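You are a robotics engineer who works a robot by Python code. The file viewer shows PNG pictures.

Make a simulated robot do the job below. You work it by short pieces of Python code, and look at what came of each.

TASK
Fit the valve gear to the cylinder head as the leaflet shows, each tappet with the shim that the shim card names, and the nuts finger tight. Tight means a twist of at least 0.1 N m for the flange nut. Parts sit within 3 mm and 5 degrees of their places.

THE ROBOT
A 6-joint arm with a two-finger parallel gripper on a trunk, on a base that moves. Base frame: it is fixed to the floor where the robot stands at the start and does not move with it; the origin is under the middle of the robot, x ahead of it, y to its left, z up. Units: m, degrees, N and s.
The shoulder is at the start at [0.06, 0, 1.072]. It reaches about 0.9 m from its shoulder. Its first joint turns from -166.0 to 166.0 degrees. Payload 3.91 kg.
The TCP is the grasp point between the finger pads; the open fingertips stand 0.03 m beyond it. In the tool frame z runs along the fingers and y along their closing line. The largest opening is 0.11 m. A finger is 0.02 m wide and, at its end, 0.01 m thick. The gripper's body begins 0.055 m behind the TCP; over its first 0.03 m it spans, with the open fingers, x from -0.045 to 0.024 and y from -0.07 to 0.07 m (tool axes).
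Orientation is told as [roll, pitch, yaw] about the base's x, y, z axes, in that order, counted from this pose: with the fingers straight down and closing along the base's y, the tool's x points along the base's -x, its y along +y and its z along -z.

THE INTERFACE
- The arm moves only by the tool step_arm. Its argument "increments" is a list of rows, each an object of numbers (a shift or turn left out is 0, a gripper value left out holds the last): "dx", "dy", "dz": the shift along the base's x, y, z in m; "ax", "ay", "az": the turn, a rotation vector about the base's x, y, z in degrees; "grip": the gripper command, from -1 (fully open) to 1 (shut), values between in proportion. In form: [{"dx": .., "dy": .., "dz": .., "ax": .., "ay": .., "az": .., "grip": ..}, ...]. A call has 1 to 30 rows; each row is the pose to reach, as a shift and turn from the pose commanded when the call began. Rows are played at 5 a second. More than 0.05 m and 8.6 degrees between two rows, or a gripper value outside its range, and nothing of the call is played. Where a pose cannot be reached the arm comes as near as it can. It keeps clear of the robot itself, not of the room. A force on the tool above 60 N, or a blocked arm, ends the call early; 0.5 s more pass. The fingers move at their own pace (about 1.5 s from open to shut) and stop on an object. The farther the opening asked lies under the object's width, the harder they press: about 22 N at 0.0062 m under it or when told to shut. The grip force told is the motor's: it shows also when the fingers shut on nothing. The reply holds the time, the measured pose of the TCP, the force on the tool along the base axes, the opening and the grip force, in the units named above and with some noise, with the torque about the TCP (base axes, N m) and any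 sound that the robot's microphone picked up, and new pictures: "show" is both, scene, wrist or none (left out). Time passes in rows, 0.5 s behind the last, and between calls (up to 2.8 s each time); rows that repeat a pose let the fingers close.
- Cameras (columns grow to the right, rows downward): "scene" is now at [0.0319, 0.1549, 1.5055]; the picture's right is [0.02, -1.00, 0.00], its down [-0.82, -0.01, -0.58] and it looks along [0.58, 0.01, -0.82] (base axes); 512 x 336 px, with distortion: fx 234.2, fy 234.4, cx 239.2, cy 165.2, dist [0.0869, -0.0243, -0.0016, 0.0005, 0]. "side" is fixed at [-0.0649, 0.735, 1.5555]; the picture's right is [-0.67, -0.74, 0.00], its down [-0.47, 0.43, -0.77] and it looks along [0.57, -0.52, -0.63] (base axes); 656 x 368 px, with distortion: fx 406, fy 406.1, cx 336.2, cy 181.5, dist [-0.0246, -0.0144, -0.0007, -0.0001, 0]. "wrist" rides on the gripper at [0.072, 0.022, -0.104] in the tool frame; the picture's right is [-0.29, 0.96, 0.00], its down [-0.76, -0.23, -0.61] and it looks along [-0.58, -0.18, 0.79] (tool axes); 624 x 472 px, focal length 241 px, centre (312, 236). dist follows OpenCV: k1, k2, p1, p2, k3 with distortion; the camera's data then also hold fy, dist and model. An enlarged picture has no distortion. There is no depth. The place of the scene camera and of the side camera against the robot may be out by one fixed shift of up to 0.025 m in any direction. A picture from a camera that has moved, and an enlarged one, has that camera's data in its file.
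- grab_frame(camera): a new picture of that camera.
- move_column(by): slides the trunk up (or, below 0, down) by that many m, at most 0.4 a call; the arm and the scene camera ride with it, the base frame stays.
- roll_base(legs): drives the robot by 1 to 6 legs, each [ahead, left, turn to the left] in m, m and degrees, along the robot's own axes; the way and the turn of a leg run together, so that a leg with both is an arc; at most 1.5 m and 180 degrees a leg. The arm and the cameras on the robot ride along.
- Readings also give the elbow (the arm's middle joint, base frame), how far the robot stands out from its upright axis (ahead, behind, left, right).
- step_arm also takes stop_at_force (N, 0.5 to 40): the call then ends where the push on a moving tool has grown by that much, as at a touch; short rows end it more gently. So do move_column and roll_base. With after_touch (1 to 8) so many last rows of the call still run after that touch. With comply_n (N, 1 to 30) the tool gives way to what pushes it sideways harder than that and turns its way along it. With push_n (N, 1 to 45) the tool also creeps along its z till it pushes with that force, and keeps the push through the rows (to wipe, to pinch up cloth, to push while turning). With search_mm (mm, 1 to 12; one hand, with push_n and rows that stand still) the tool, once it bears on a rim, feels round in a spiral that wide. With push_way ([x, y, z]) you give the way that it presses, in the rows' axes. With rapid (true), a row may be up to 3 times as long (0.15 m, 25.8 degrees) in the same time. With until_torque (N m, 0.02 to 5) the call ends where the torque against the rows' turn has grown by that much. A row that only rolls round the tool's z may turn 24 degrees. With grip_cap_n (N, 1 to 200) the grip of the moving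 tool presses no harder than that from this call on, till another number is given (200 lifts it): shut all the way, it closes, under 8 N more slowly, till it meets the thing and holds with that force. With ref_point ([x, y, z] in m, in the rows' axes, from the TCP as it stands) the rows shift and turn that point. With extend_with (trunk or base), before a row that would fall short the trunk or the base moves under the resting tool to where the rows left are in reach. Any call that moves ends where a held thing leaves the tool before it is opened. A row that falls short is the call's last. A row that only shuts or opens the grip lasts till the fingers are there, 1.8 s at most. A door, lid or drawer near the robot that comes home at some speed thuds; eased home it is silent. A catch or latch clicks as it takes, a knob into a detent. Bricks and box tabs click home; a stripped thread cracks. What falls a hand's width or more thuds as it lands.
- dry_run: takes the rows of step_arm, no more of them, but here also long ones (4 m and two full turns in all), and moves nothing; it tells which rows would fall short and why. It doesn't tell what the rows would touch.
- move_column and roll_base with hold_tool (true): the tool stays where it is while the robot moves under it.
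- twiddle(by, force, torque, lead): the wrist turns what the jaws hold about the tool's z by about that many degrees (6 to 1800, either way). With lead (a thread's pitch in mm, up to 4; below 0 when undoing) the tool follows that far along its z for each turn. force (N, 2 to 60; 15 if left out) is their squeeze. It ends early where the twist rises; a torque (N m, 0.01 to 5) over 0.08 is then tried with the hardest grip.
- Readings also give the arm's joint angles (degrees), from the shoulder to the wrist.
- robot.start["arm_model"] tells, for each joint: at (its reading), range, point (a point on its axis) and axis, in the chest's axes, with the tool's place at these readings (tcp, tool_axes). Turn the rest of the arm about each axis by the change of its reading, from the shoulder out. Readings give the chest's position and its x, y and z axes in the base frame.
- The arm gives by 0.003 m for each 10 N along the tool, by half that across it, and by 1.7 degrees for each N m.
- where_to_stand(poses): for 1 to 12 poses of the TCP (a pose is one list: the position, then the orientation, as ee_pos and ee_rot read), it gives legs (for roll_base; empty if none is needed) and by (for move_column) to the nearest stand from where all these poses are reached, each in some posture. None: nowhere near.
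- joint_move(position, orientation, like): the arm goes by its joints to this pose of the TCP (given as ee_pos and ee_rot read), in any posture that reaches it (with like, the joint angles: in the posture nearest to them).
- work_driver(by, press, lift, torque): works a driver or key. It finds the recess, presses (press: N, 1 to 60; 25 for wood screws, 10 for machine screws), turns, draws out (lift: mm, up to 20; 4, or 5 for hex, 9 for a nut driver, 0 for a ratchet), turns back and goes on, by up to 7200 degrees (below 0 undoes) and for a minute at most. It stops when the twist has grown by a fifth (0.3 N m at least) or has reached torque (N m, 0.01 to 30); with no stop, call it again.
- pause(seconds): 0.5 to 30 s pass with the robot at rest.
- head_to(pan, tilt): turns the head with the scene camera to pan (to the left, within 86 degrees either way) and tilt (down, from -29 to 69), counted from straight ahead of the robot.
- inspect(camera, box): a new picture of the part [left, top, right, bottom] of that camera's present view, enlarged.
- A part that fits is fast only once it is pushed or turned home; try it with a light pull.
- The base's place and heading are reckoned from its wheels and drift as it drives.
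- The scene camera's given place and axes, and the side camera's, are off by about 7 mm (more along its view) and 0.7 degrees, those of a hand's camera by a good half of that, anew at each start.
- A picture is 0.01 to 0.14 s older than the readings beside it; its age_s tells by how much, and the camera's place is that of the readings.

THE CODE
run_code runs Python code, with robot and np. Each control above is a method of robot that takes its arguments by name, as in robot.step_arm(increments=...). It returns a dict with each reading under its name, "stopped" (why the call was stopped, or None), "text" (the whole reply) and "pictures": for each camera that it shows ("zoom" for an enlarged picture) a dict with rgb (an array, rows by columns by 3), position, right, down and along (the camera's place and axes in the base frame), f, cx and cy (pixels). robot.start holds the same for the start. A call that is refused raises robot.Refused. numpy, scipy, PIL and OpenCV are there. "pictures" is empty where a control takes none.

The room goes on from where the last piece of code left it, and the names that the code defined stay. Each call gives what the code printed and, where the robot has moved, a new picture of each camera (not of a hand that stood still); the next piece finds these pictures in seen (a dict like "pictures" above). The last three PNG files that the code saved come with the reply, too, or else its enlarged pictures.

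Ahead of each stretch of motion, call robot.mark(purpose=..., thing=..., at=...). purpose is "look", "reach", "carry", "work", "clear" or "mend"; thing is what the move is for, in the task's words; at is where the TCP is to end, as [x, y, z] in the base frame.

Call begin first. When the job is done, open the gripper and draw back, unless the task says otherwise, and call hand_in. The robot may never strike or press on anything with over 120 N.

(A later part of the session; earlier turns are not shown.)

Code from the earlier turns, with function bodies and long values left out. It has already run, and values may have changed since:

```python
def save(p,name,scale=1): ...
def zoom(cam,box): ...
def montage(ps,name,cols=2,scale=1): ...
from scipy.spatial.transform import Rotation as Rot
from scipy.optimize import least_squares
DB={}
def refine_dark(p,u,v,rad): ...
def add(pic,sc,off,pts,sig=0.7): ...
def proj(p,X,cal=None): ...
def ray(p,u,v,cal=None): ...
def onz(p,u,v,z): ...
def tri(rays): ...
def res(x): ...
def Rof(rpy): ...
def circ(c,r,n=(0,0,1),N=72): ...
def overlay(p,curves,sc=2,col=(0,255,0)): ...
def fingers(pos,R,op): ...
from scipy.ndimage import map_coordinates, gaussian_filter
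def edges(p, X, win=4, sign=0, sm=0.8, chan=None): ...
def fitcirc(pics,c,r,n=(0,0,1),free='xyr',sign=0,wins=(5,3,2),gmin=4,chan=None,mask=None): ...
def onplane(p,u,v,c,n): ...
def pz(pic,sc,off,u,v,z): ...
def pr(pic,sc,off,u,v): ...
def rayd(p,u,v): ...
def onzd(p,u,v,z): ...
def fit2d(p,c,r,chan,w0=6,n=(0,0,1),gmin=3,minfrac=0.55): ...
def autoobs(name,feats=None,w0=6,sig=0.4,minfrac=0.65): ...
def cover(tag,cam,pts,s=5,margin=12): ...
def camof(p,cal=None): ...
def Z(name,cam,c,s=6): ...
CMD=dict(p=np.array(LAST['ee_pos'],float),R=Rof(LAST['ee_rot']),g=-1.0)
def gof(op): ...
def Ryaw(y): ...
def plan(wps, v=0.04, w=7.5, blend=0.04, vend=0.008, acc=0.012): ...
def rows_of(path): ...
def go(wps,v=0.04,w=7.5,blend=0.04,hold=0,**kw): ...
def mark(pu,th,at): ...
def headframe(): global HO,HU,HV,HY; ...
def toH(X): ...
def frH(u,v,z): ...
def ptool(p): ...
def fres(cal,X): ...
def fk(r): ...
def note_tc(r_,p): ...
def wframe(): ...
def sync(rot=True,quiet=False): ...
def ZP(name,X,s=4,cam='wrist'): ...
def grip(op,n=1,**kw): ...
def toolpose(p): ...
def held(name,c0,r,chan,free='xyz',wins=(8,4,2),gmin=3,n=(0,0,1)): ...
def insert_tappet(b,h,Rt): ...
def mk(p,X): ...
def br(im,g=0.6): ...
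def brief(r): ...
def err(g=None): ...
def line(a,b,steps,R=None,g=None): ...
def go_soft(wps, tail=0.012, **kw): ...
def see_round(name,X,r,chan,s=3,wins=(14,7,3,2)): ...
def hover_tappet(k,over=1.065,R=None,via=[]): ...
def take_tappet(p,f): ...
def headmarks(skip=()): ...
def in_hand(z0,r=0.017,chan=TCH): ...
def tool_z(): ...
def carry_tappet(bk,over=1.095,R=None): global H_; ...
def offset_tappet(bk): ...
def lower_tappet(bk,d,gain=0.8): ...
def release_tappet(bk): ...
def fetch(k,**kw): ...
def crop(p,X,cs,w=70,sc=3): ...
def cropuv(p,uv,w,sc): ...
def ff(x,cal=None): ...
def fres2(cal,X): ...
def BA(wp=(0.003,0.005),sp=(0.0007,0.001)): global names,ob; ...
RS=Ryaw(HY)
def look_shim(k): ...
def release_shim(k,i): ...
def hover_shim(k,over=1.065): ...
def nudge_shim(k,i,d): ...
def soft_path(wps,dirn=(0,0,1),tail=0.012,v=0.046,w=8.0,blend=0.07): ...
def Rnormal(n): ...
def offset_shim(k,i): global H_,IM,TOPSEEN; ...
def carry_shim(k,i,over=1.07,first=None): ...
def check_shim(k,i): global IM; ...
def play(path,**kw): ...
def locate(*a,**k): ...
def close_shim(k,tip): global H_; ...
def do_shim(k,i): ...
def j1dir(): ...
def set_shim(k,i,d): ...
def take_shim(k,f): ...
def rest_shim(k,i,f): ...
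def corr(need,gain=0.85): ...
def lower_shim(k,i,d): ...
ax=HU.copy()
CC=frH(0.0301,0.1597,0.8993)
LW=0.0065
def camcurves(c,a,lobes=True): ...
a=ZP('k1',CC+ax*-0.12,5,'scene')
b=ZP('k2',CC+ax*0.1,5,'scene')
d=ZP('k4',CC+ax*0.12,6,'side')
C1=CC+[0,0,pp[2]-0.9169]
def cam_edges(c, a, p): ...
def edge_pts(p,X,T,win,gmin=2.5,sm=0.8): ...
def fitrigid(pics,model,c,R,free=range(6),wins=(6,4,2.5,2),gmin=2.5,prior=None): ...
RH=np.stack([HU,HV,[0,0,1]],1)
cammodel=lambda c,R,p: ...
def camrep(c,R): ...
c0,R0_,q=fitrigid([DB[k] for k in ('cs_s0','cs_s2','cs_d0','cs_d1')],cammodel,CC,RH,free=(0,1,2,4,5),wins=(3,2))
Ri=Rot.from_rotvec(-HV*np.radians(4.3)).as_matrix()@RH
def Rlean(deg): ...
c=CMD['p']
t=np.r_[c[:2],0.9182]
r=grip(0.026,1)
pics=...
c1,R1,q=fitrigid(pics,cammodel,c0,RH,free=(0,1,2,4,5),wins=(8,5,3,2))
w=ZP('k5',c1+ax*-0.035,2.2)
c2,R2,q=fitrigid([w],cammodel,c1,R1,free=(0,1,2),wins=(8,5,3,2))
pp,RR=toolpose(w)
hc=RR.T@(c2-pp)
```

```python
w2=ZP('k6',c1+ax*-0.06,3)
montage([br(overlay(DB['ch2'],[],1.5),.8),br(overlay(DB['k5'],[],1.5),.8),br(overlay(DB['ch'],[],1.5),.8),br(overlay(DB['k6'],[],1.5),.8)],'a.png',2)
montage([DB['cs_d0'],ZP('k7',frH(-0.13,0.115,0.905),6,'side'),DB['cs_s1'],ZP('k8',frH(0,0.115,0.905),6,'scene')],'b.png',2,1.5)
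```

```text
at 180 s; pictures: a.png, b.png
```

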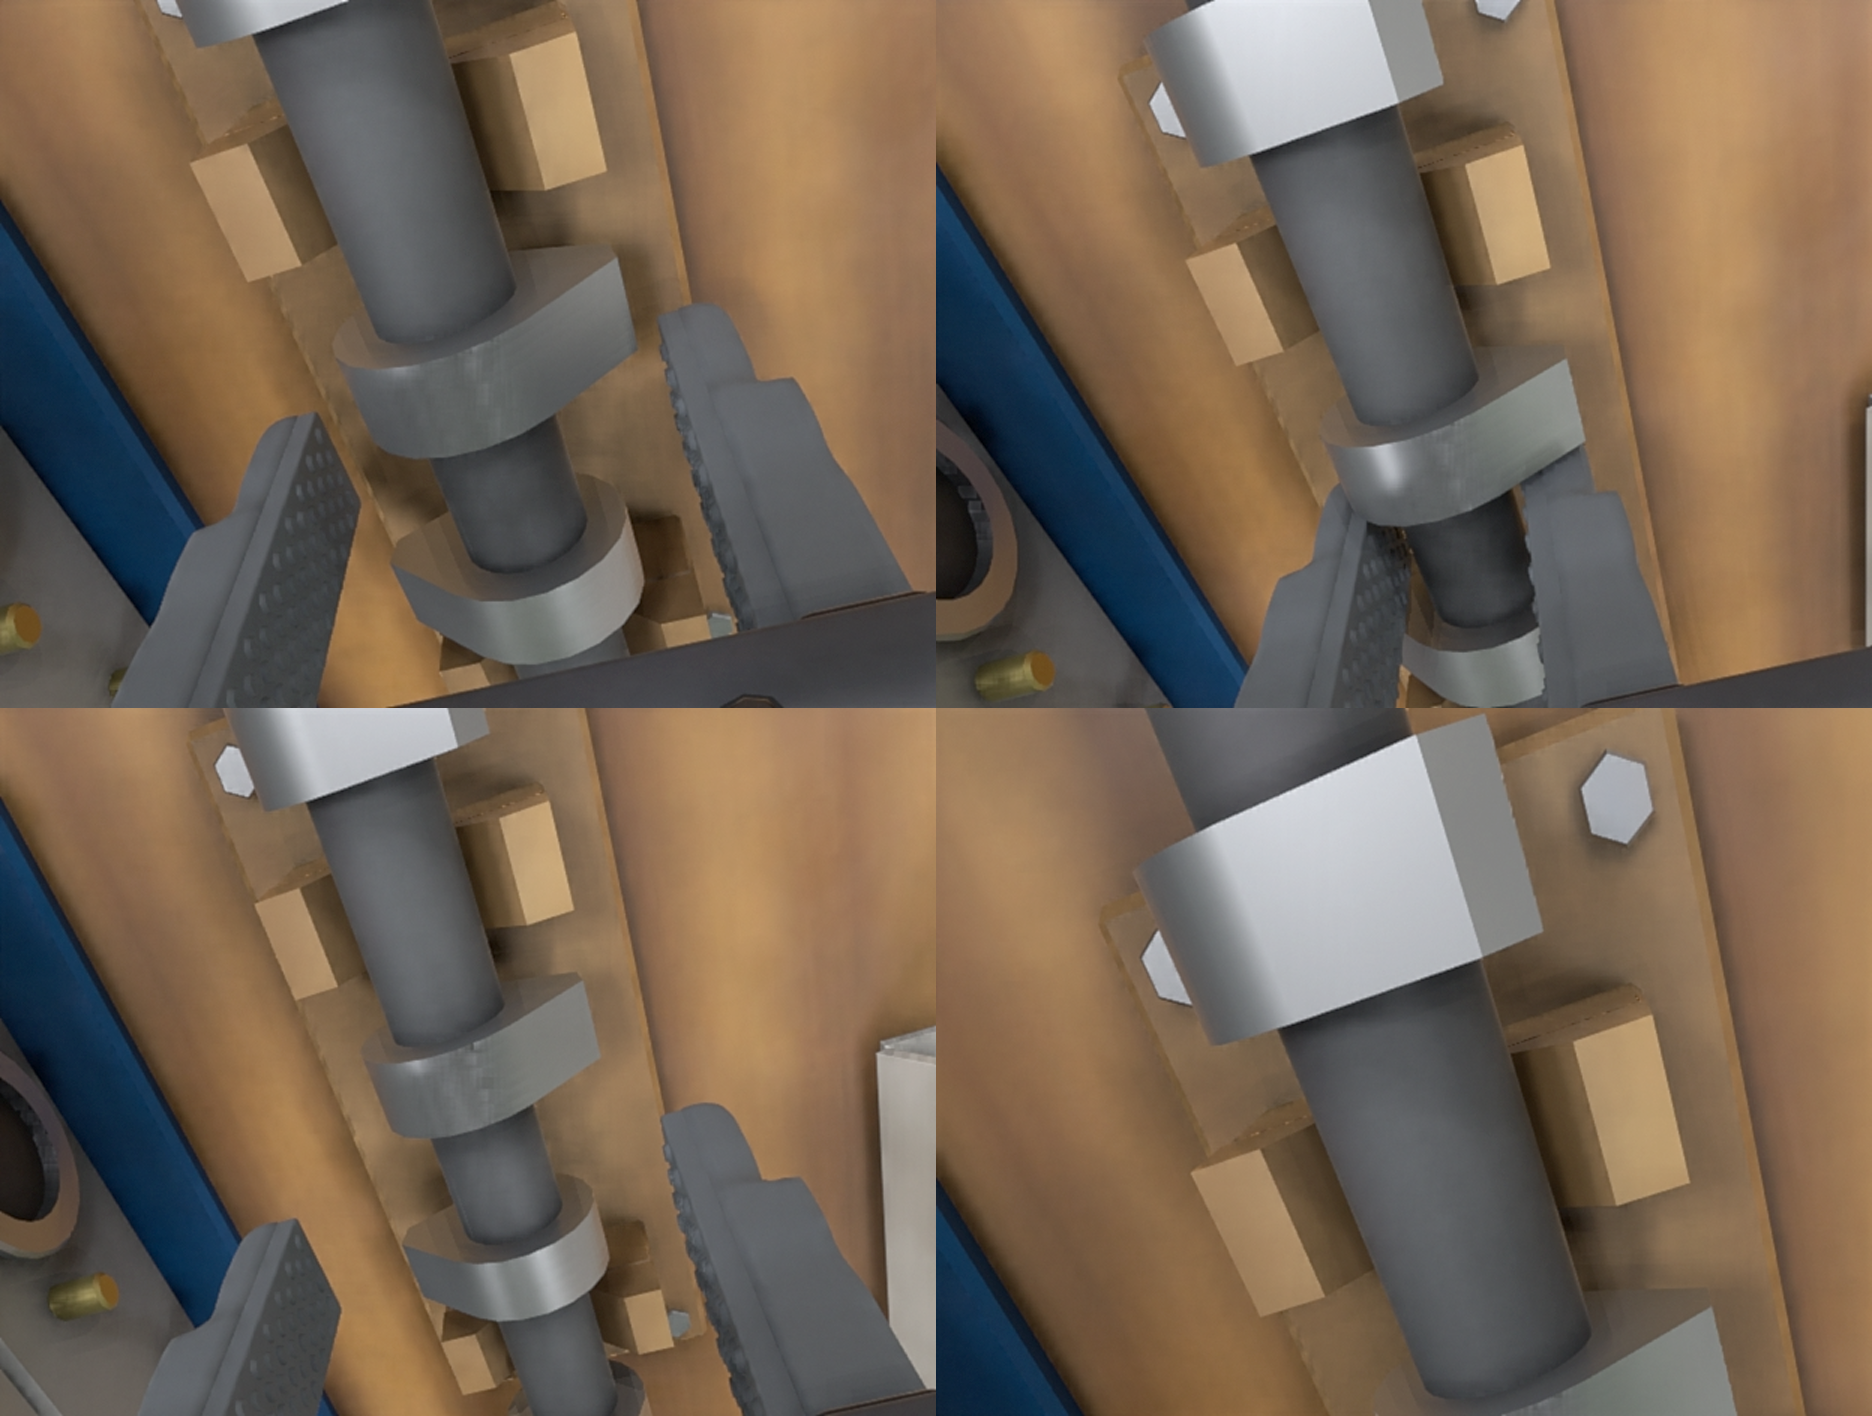

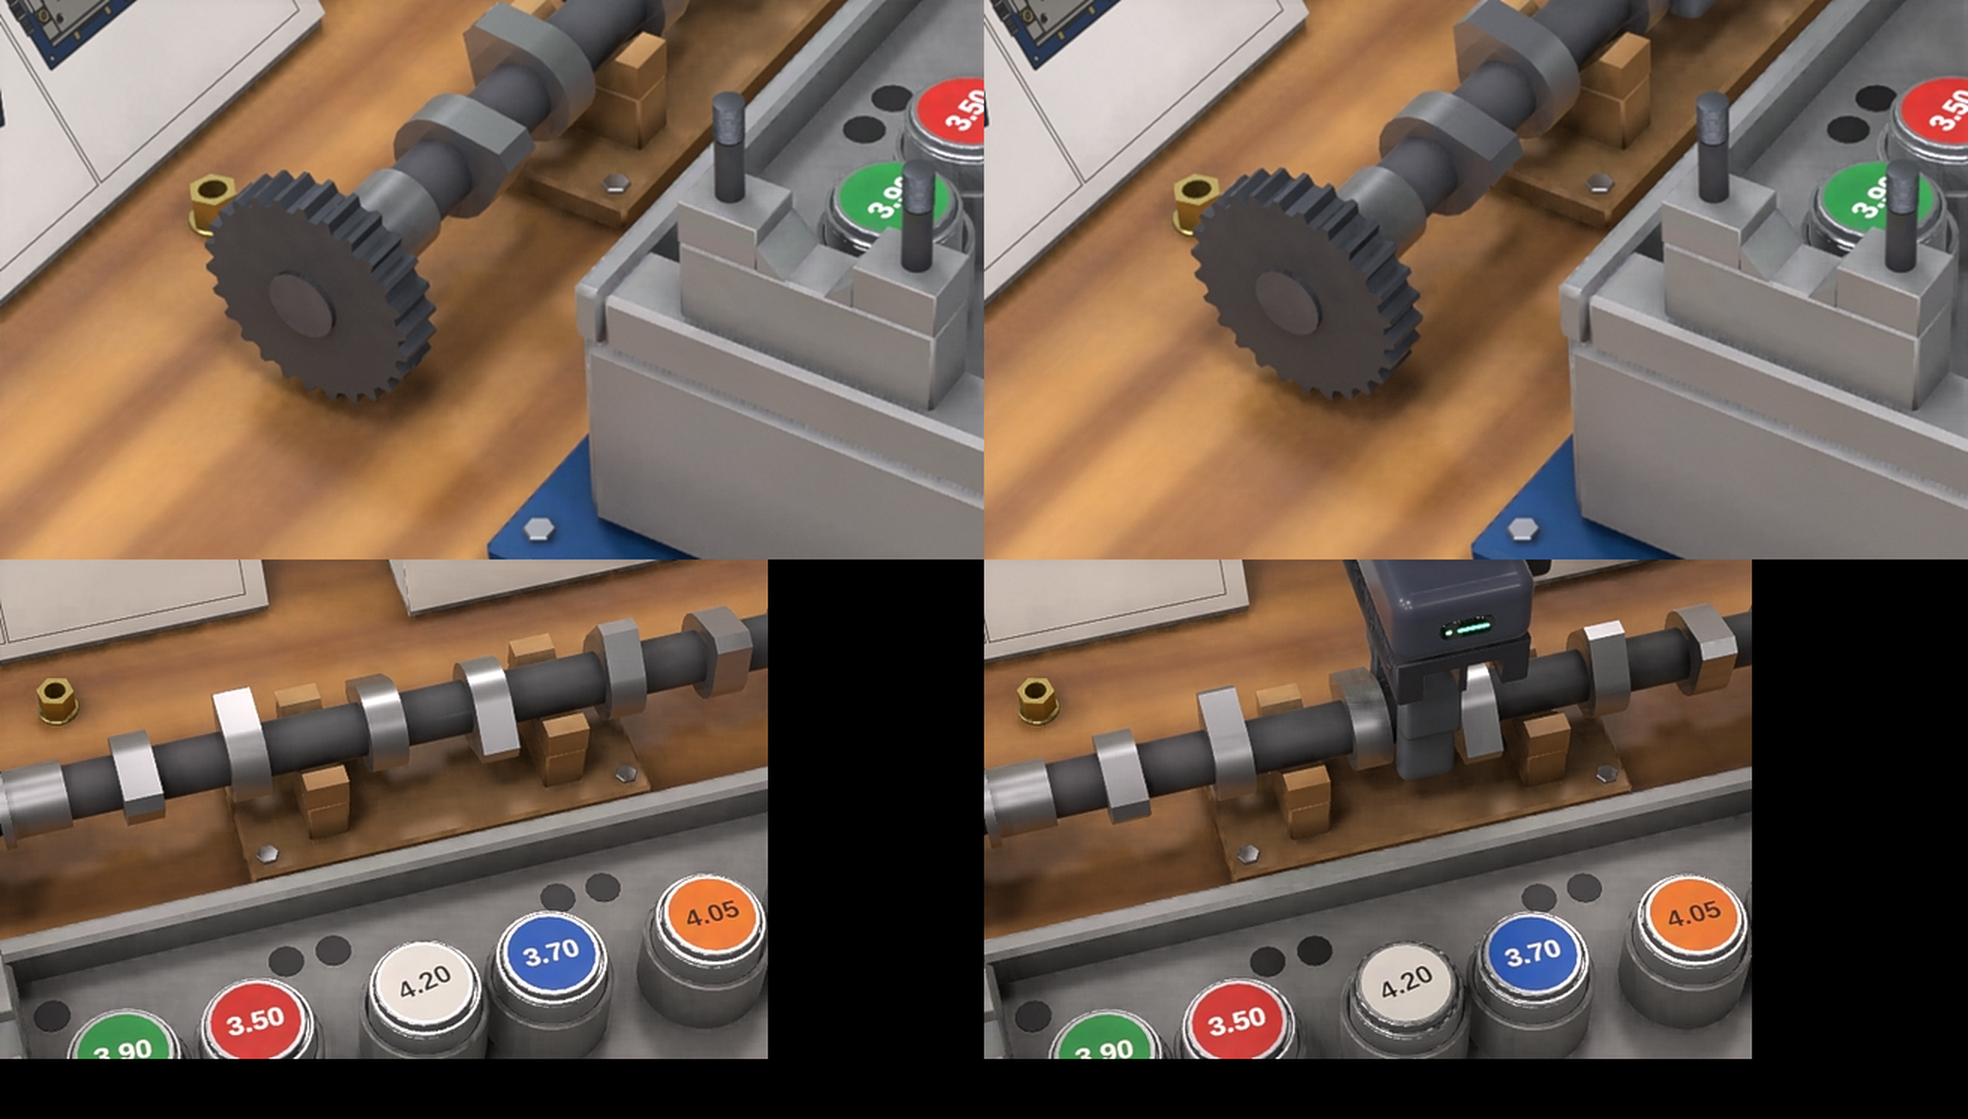

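```python
LU=(-.1145,-.0735,-.0205,.0205,.0735,.1145)
def gradmag(p):
    if '_m' not in p:
        g=np.stack([gaussian_filter(np.asarray(p['rgb'])[...,c].astype(float),0.9) for c in range(3)],-1); gy,gx=np.gradient(g,axis=(0,1)); p['_m']=np.sqrt((gx**2+gy**2).sum(2))
    return p['_m']
def nose_score(pics,c,R,u,al,rn,ph):
    al=np.atleast_1d(al); sc=np.zeros(len(al))
    for p in pics:
        G=gradmag(p); H,W=G.shape
        for s in(-1,1):
            th=np.radians(al+s*ph); n=np.outer(np.cos(th),R[:,1])+np.outer(np.sin(th),R[:,2])
            X=c+rn*n[:,None]+R[:,0]*(u+np.linspace(-.005,.005,7))[None,:,None]; uv=proj(p,X)
            v=map_coordinates(G,[uv[...,1],uv[...,0]],order=1,mode='constant'); sc+=np.sqrt(np.median(v,1))
    return sc
pics0=[DB[k] for k in ('cs_s0','cs_s1','cs_s2','cs_d0','cs_d1','cam_m','cam_r','cam_r2','cam_e','cam_g')]
al=np.arange(-60,240,0.5); best=None
for rn in np.arange(.0235,.028,.0003):
    for ph in (7,8,9,10,11,12):
        S=[nose_score(pics0,CC,RH,u,al,rn,ph) for u in LU]; t=sum(s.max() for s in S)
        if best is None or t>best[0]: best=(t,rn,ph,[al[s.argmax()] for s in S])
print(best); _,RN,PH,AL=best
def roll_of(pics,c,R):
    d=np.arange(-20,20,0.25); S=sum(nose_score(pics,c,R,u,a+d,RN,PH) for u,a in zip(LU,AL)); return d[S.argmax()],round(S.max()/np.median(S),2)
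print(roll_of(pics0,CC,RH),roll_of([DB[k] for k in ('k1','k2','k3','k4','k7','k8')],c1,R1),roll_of([DB['k5'],DB['k6']],c2,R2))
a=zoom('scene',[192,108,224,132]); b=zoom('side',[243,134,283,170]); c=zoom('scene',[166,112,198,136]); d=zoom('scene',[182,58,218,90])
montage([a,b,c,d],'a.png',2,1.5)
```

```text
(np.float64(282.6257319725029), np.float64(0.024100000000000003), 8, [np.float64(155.5), np.float64(39.5), np.float64(104.5), np.float64(193.0), np.float64(83.5), np.float64(124.0)])
(np.float64(0.0), np.float64(1.95)) (np.float64(7.0), np.float64(1.71)) (np.float64(10.75), np.float64(2.84))
at 180 s; pictures: a.png
```

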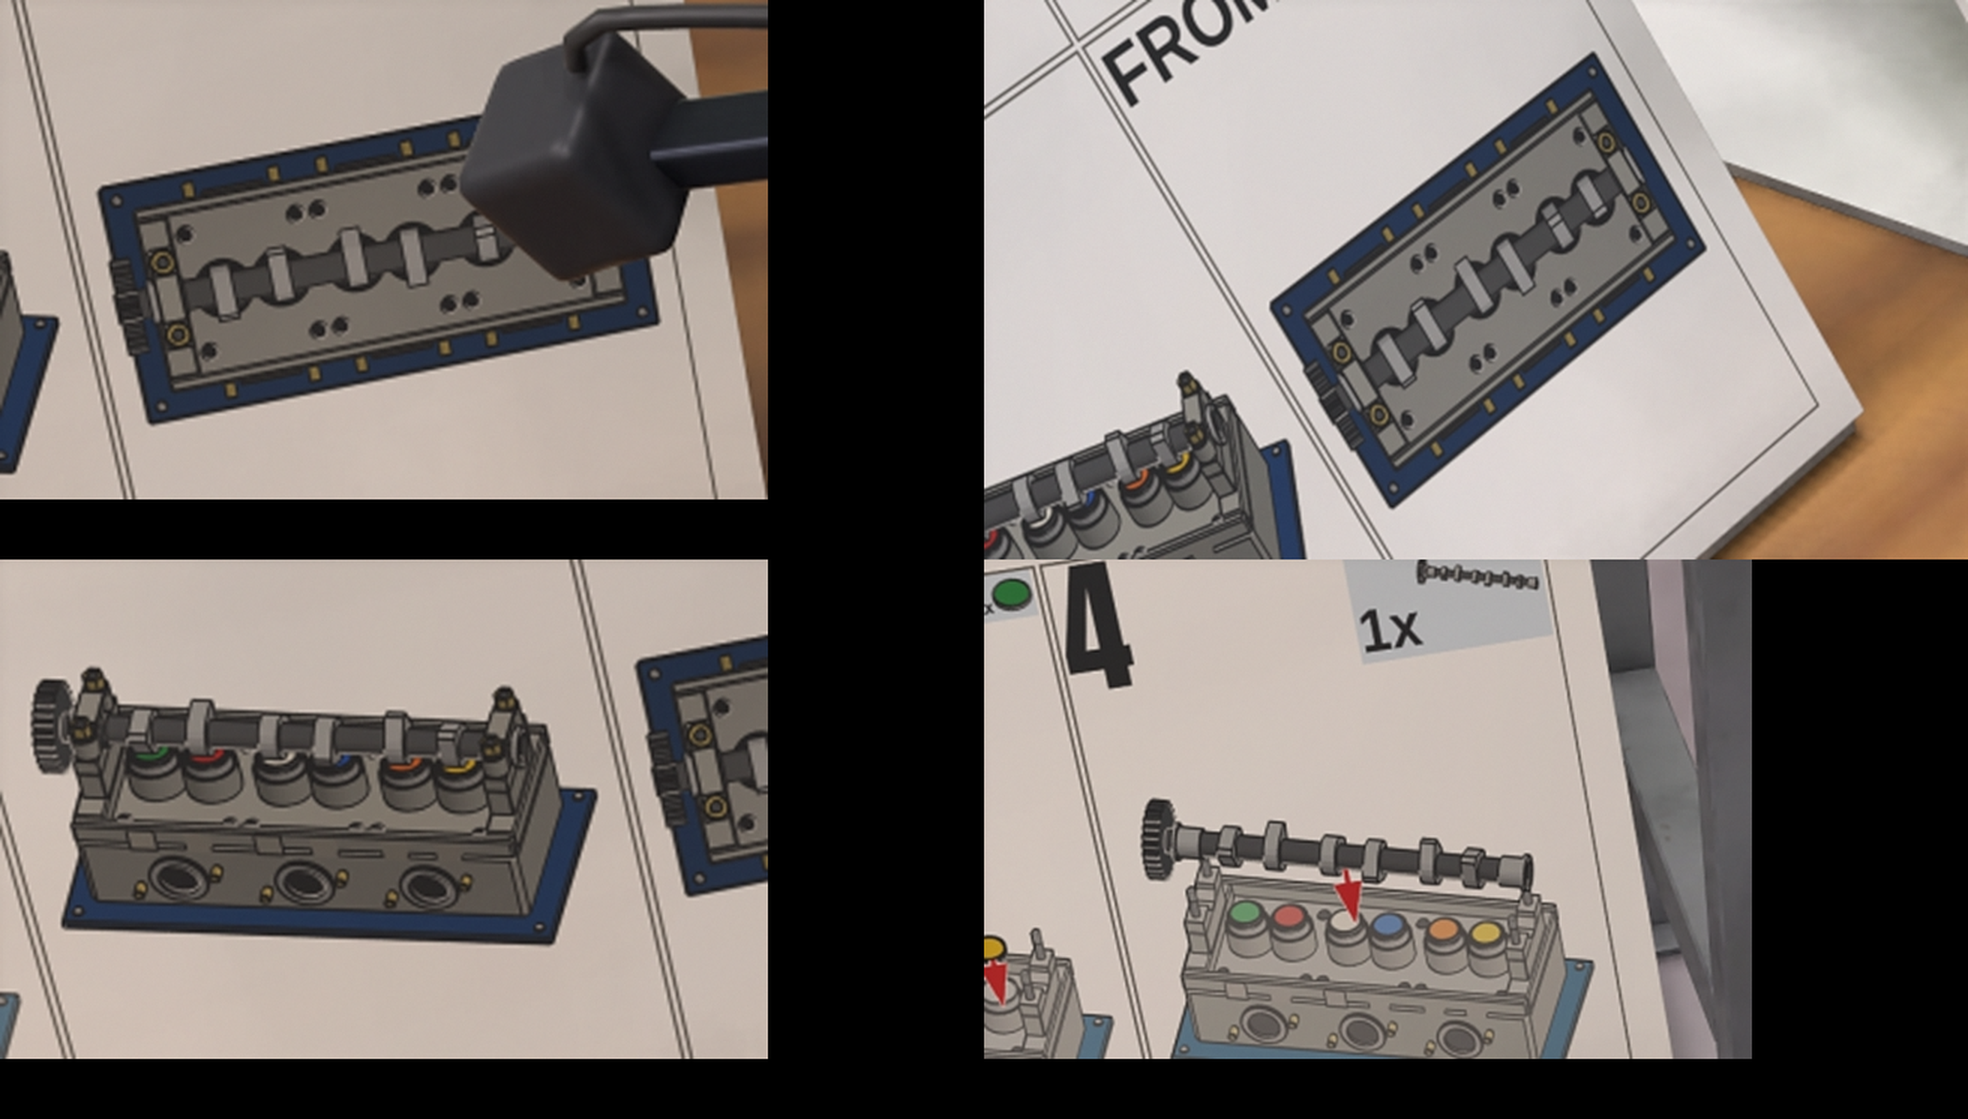

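```python
b=zoom('side',[248,137,280,168]); s_=zoom('scene',[196,110,222,130])
save(b,'a.png',2)
def nosecurves(c,R,AL,d=0):
    out=[]
    for u,a in zip(LU,AL):
        th=np.radians([a+d-PH,a+d+PH]); n=np.outer(np.cos(th),R[:,1])+np.outer(np.sin(th),R[:,2])
        out.append(np.array([c+RN*n[0]+R[:,0]*(u-LW),c+RN*n[0]+R[:,0]*(u+LW),c+RN*n[1]+R[:,0]*(u+LW),c+RN*n[1]+R[:,0]*(u-LW),c+RN*n[0]+R[:,0]*(u-LW)]))
    return out
AL[2]=0
montage([overlay(DB[k],nosecurves(CC,RH,AL),1.5) for k in ('cs_d0','cs_d1','cam_m','cam_r2')],'b.png',2)
LB=b
```

```text
at 180 s; pictures: a.png, b.png
```

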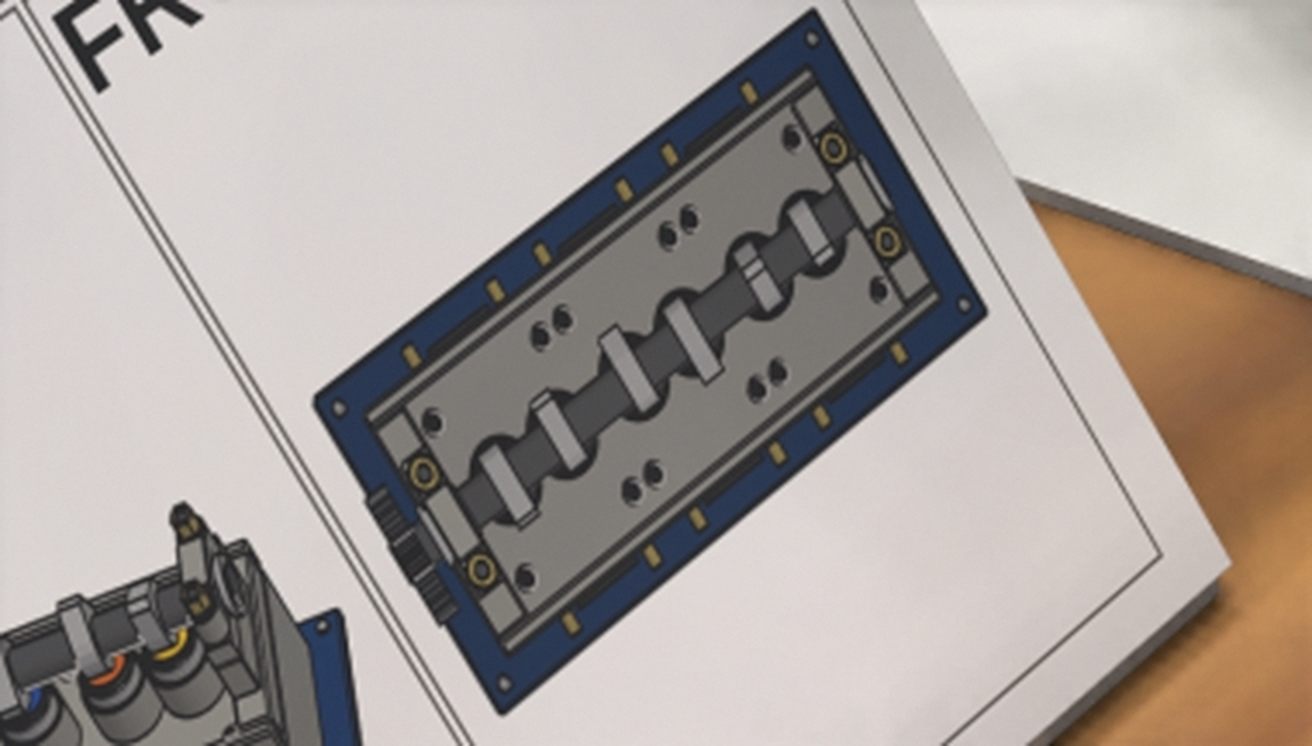

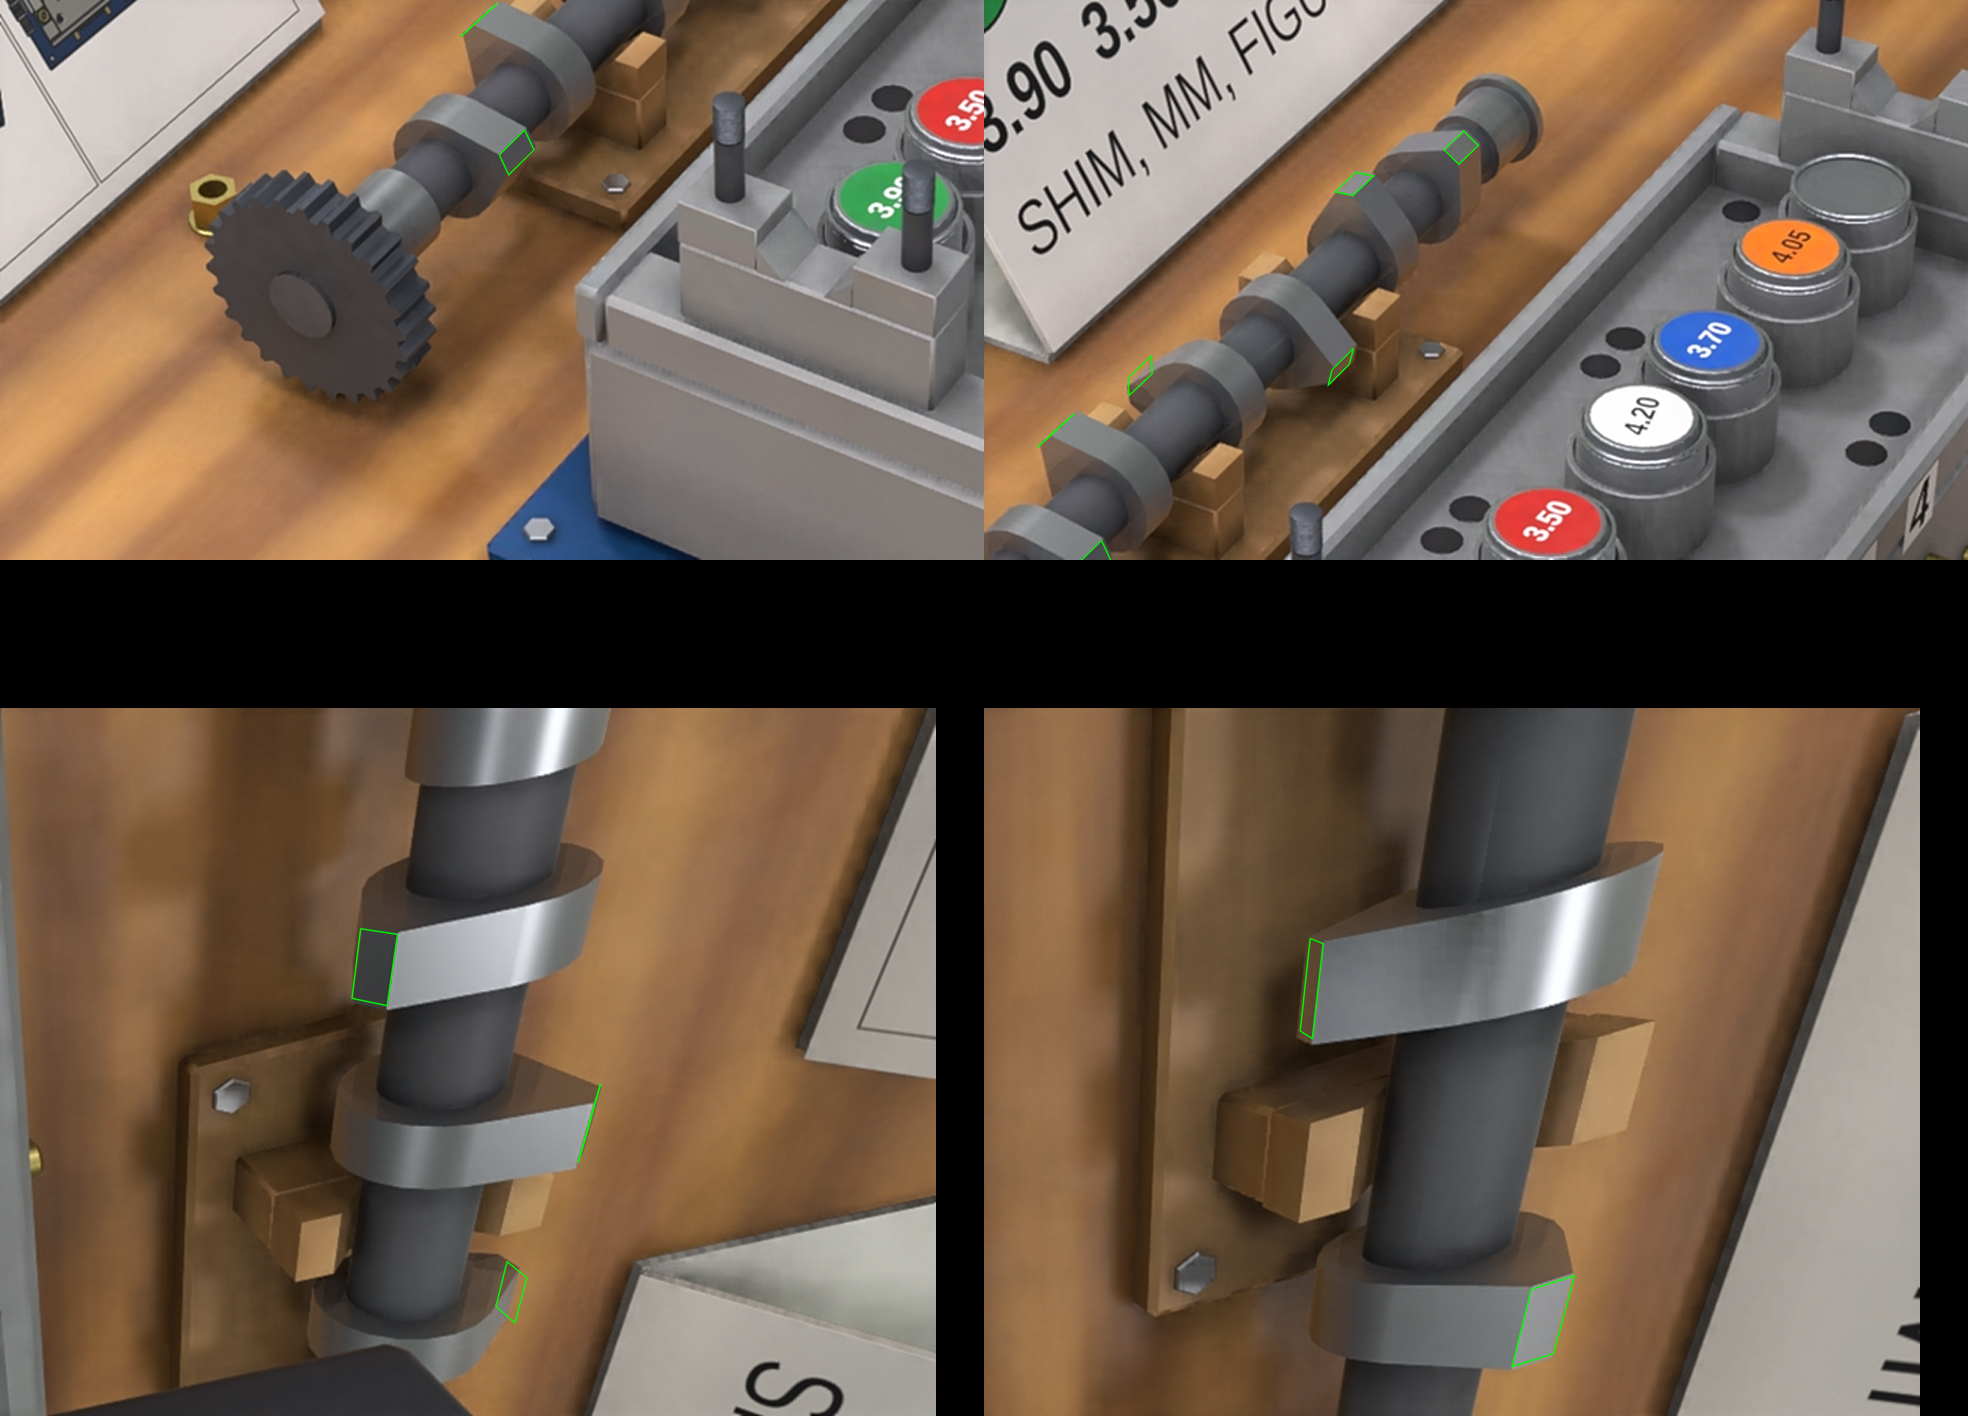

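```python
AL=[150,40,-10,190,80,120]
print(roll_of(pics0,CC,RH)); ra=roll_of([DB[k] for k in ('k1','k2','k3','k4','k7','k8')],c1,R1); rb=roll_of([DB['k5'],DB['k6']],c2,R2); print(ra,rb)
ROLL=(ra[0]+rb[0])/2; print(ROLL)
def Rcam(lean,roll): return Rot.from_rotvec(HU*np.radians(roll)).as_matrix()@Rlean(lean)
print(RH.T@Rcam(0,ROLL)[:,2])
# shaft centre in commanded coordinates
Pc=CMD['p']+CMD['R']@hc
def campose(P,lean,roll,d): R=Rcam(lean,roll); return P-R[:,2]*(0.030-d),R
path=[]
for s in (0.15,0.4,0.7,0.9,1.0):
    P=Pc+(1-min(1,s*1.6))*(-HU*0.002-HV*0.0004)-HU*0.0002*s; p,R=campose(P,14.0*s,ROLL*s,0.0104+(0.015-0.0104)*s); path.append((p,R,CMD['g']))
print(robot.dry_run(increments=rows_of(path))['text'],path[0][0]-CMD['p'])
if 9<ROLL<15:
    mark('reach','camshaft',path[-1][0])
    r=play(path,stop_at_force=8)
    pics=[ZP('k1',CC+ax*-0.12,5,'scene'),ZP('k2',CC+ax*0.05,5,'scene'),ZP('k3',CC+ax*-0.15,6,'side'),ZP('k4',CC+ax*0.05,6,'side')]
    c3,R3,q=fitrigid(pics,cammodel,c1,R1,free=(0,1,2,4,5),wins=(6,4,3,2)); print('now',camrep(c3,R3),q)
    w=ZP('k5',c3+ax*-0.02,2.2); c4,R4,q=fitrigid([w],cammodel,c3,R3,free=(0,1,2),wins=(8,5,3,2)); pp,RR=toolpose(w); print('in tool',RR.T@(c4-pp)*1000,q,err())
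    montage([DB['k2'],DB['k4'],br(overlay(w,camcurves(c4,R4[:,0]),1),.8)],'a.png',3,1.1)
```

```text
(np.float64(4.25), np.float64(1.73))
(np.float64(11.0), np.float64(1.66)) (np.float64(10.25), np.float64(2.19))
10.625
[-0.      0.1844 -0.9829]
every row is in reach [-0.     -0.0012 -0.0007]
t 181.3 pos [0.6241, 0.1447, 0.9128] rot [11.1, 13.5, -70.6] F [0.3, -2.1, -0.3] M [-0.04, -0.01, -0.02] op 0.0255 gf 0.4 | cmd [0.6243 0.1462 0.9129]
now (array([ 31.3, 160.2, 899.2]), 'pitch', np.float64(-0.03), 'yaw', np.float64(0.21)) (946, 0.52)
in tool [-0.4794  0.3694 14.7353] (81, 0.22) (array([ 0.    ,  0.001 , -0.0003]), array([-0.1156, -0.2325,  0.0757]))
at 181 s; pictures: scene, wrist, side
```

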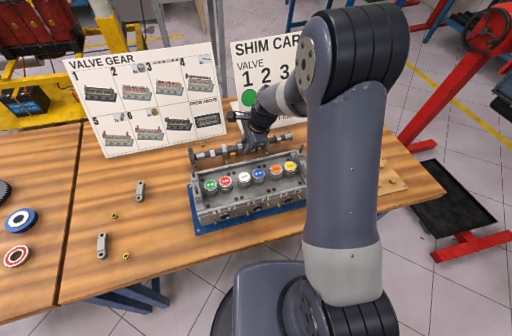

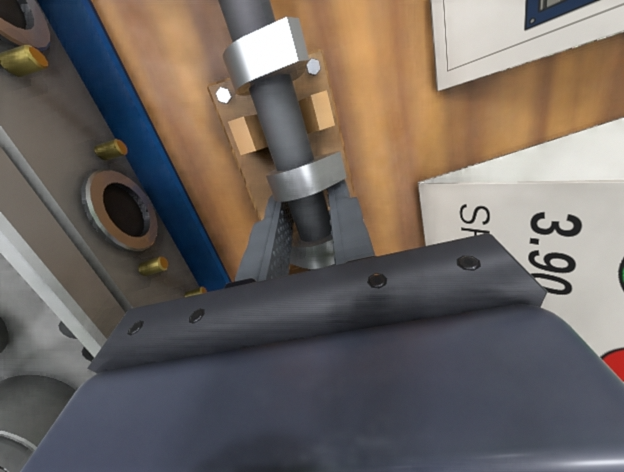

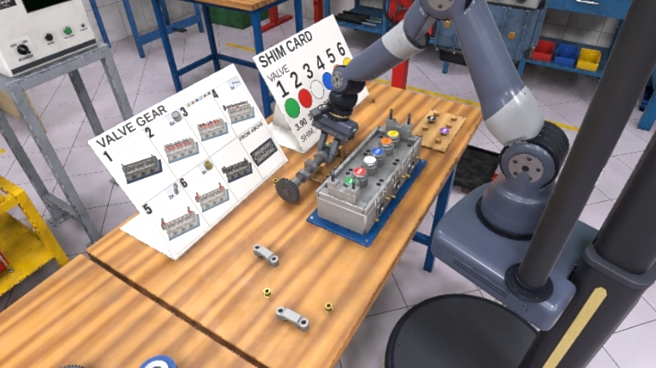

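```python
r=grip(0.0,1)
Pc=CMD['p']+CMD['R']@[0,0,0.015]
if 0.019<r['opening']<0.023:
    mark('carry','camshaft',frH(0.004,0,1.002))
    path=[campose(Pc+[0,0,0.016*s],14+3*min(1,s*2.5),ROLL,0.015)+(1.0,) for s in (0.08,0.2,0.35,0.55,0.78,0.94,1.0,1.0)]
    r=play(path)
def see_cam(c,R,wins=(10,6,3,2)):
    pics=[ZP('k1',c+R[:,0]*-0.12,5,'scene'),ZP('k2',c+R[:,0]*0.07,5,'scene'),ZP('k3',c+R[:,0]*-0.14,6,'side'),ZP('k4',c+R[:,0]*0.11,6,'side')]
    w=ZP('k5',c+R[:,0]*-0.03,2); best=None
    for dp in (-3,-1.5,0,1.5,3):
        o=fitrigid(pics,cammodel,c,Rot.from_rotvec(-HV*np.radians(dp)).as_matrix()@R,free=(0,1,2,4,5),wins=wins)
        if best is None or o[2][1]/o[2][0]<best[2][1]/best[2][0]: best=o
    c,R,q=best; print('shaft',camrep(c,R),q,'roll',roll_of(pics,c,R))
    c4,R4,q=fitrigid([w],cammodel,c,R,free=(0,1,2),wins=(8,5,3,2)); pp,RR=toolpose(w); print('in tool',RR.T@(c4-pp)*1000,q,'rel lean',np.degrees(np.arcsin(-(RR.T@R[:,0])[2])),'err',err())
    montage([overlay(p,camcurves(c,R[:,0]),1.4) for p in pics],'a.png',2)
    return c,R
pp,RR=toolpose(wframe()); c5,R5=see_cam(pp+RR@[-.0003,0,0.015],RH)
```

```text
t 181.9 pos [0.6245, 0.1448, 0.9128] rot [11.0, 13.3, -70.7] F [2.2, -1.7, 0.1] M [-0.19, -0.03, -0.06] op 0.0208 gf 21.8 | cmd [0.6243 0.1462 0.9129]
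   > mean force: [1.78, -2.01, -0.31]
t 183.8 pos [0.6237, 0.144, 0.9289] rot [11.1, 16.1, -69.8] F [0.5, -0.6, -15.8] M [-0.51, -0.14, 0.01] op 0.0208 gf 21.6 | cmd [0.6245 0.1455 0.9287]
shaft (array([ 31.2, 158.8, 915.2]), 'pitch', np.float64(-2.5), 'yaw', np.float64(0.91)) (913, 0.47) roll (np.float64(11.75), np.float64(1.45))
in tool [-0.3905 -0.1377 14.6135] (88, 0.27) rel lean 13.820452933131696 err (array([ 0.0002, -0.0007,  0.0004]), array([-0.5621, -0.2083,  0.2002]))
at 184 s; pictures: scene, wrist, side, a.png
```

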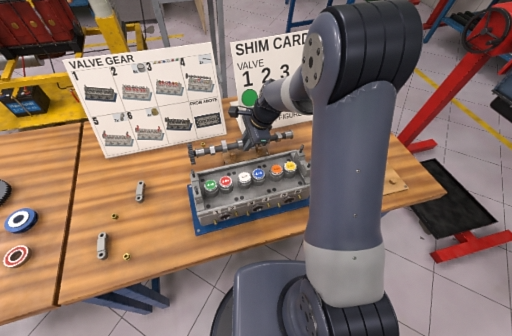

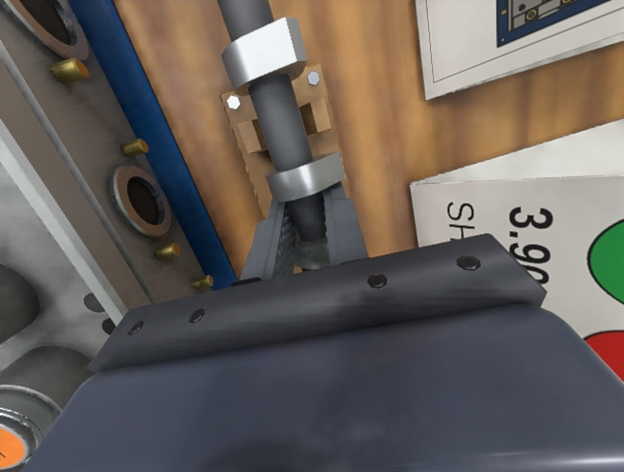

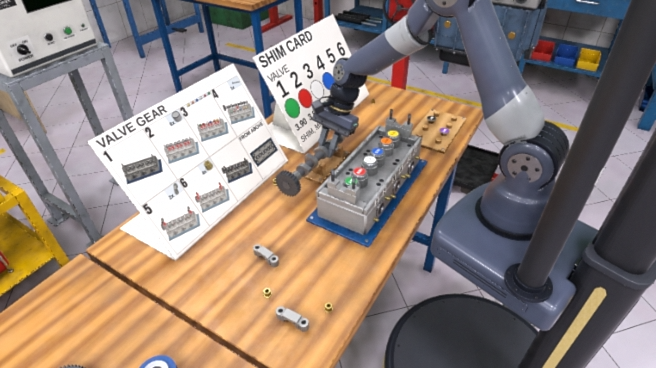

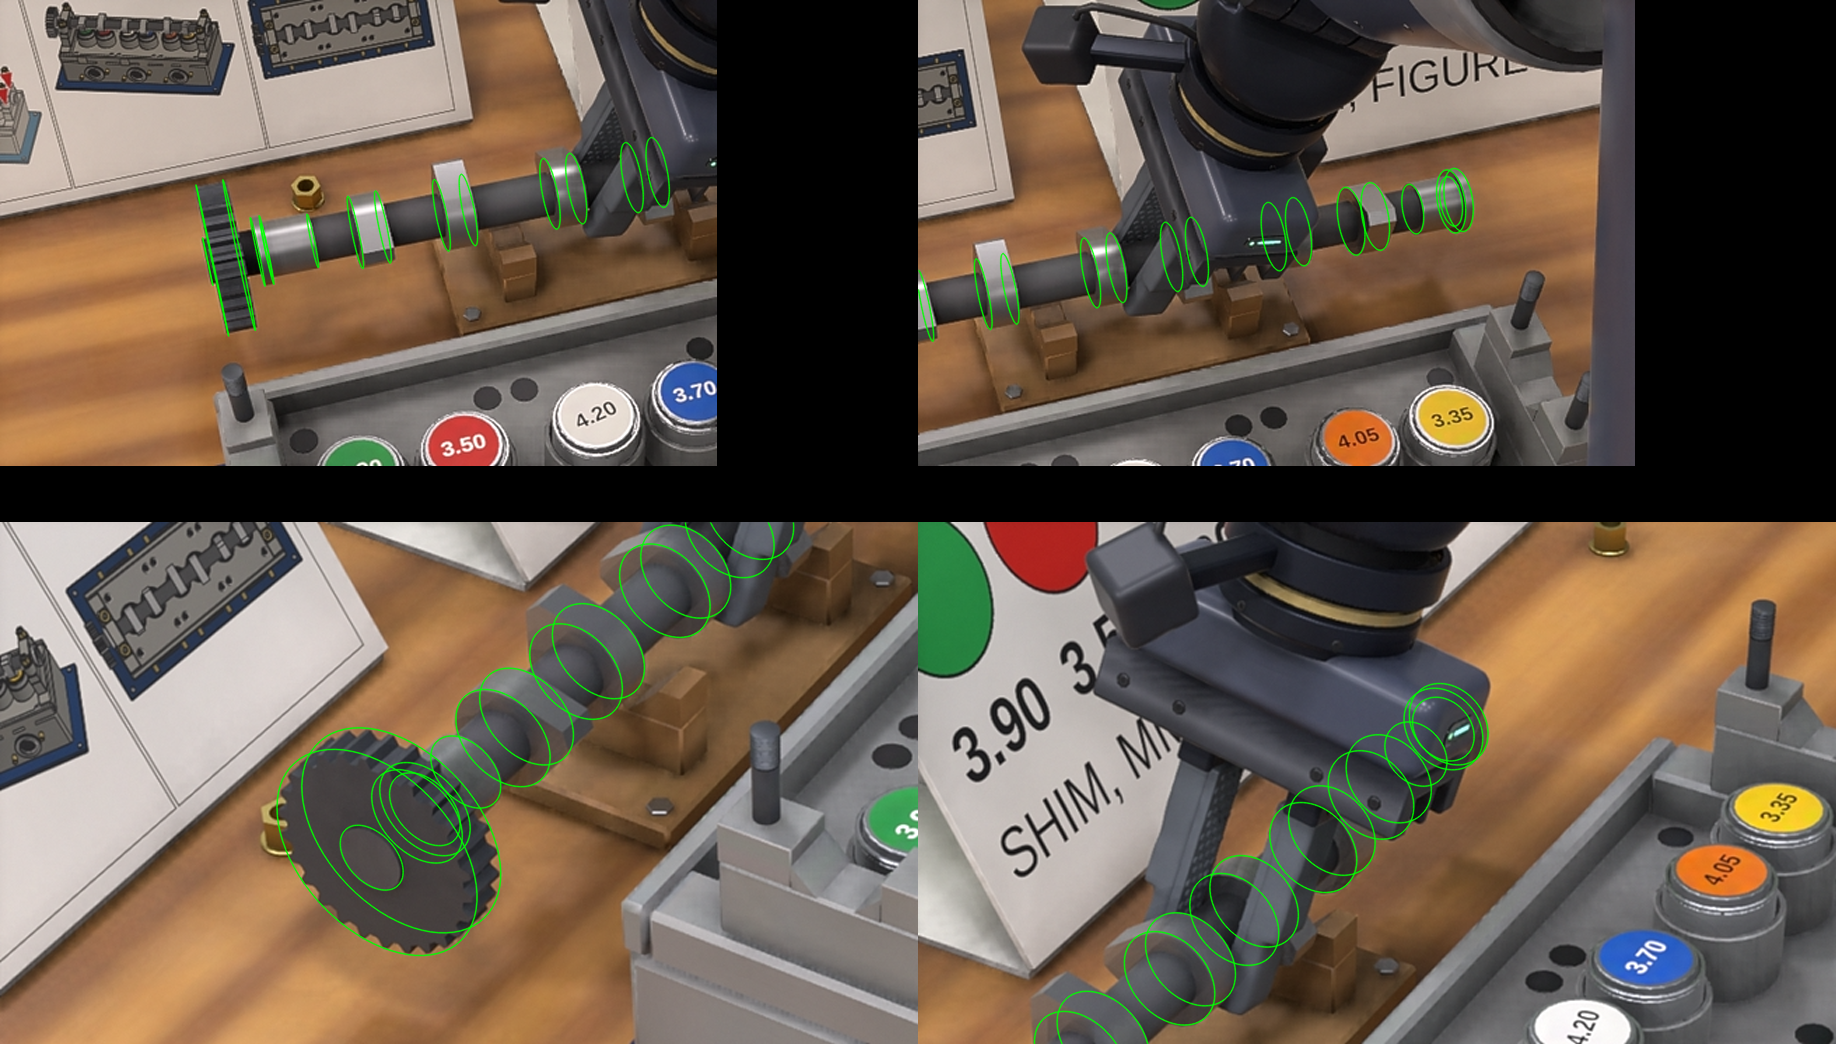

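```python
def campose2(c,R,roll,ct,pitch=0.2):
    Rs=R@Rot.from_rotvec([np.radians(roll),0,0]).as_matrix()
    Rt=Rot.from_rotvec(-HV*np.radians(pitch)).as_matrix()@RH
    Q=Rt@Rs.T; return ct+Q@(CMD['p']-c),Q@CMD['R']
def unroll(R):
    a=R[:,0]; e1=np.cross([0,0,1],a); e1/=np.linalg.norm(e1); return np.stack([a,e1,np.cross(a,e1)],1)
R5=unroll(R5)
pt,Rt=campose2(c5,R5,11.0,frH(0,0,1.011)); c=CMD['p']; top=pt[2]+0.06
print(toH(pt),RH.T@Rt)
path=plan([([c[0],c[1],top],Rt),([pt[0],pt[1],top],),(pt,)],v=0.028,blend=0.04,acc=0.007,vend=0.004); print(len(path),robot.dry_run(increments=rows_of(path))['text'])
# clearance of the shaft's axis over the far studs
print(min(p[2]-pt[2]+1.011 for p,R,g in path if 0.012<toH(p)[1]-toH(pt)[1]<0.065))
mark('carry','camshaft',pt-[0,0,0.023])
r=play(path)
c6,R6=see_cam(frH(0,0,1.011),RH); R6=unroll(R6)
```

```text
[0.0024 0.0009 1.0248] [[-0.9695  0.0076 -0.2448]
 [ 0.0089  1.     -0.0039]
 [ 0.2448 -0.006  -0.9696]]
18 every row is in reach
1.0708213453281712
t 187.6 pos [0.4654, 0.1288, 1.0241] rot [-0.3, 14.1, -73.6] F [-0.5, -0.2, -15.2] M [-0.54, -0.17, 0.02] op 0.0208 gf 22.0 | cmd [0.4658 0.1309 1.0248]
shaft (array([  -0.1,    0.4, 1010.4]), 'pitch', np.float64(-0.34), 'yaw', np.float64(-0.24)) (775, 0.51) roll (np.float64(1.5), np.float64(1.33))
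in tool [-0.359  -0.1274 14.6116] (82, 0.27) rel lean 13.740603924896668 err (array([-0.0009, -0.0012, -0.0005]), array([-0.0445, -0.1715,  0.194 ]))
at 188 s; pictures: scene, wrist, side, a.png
```

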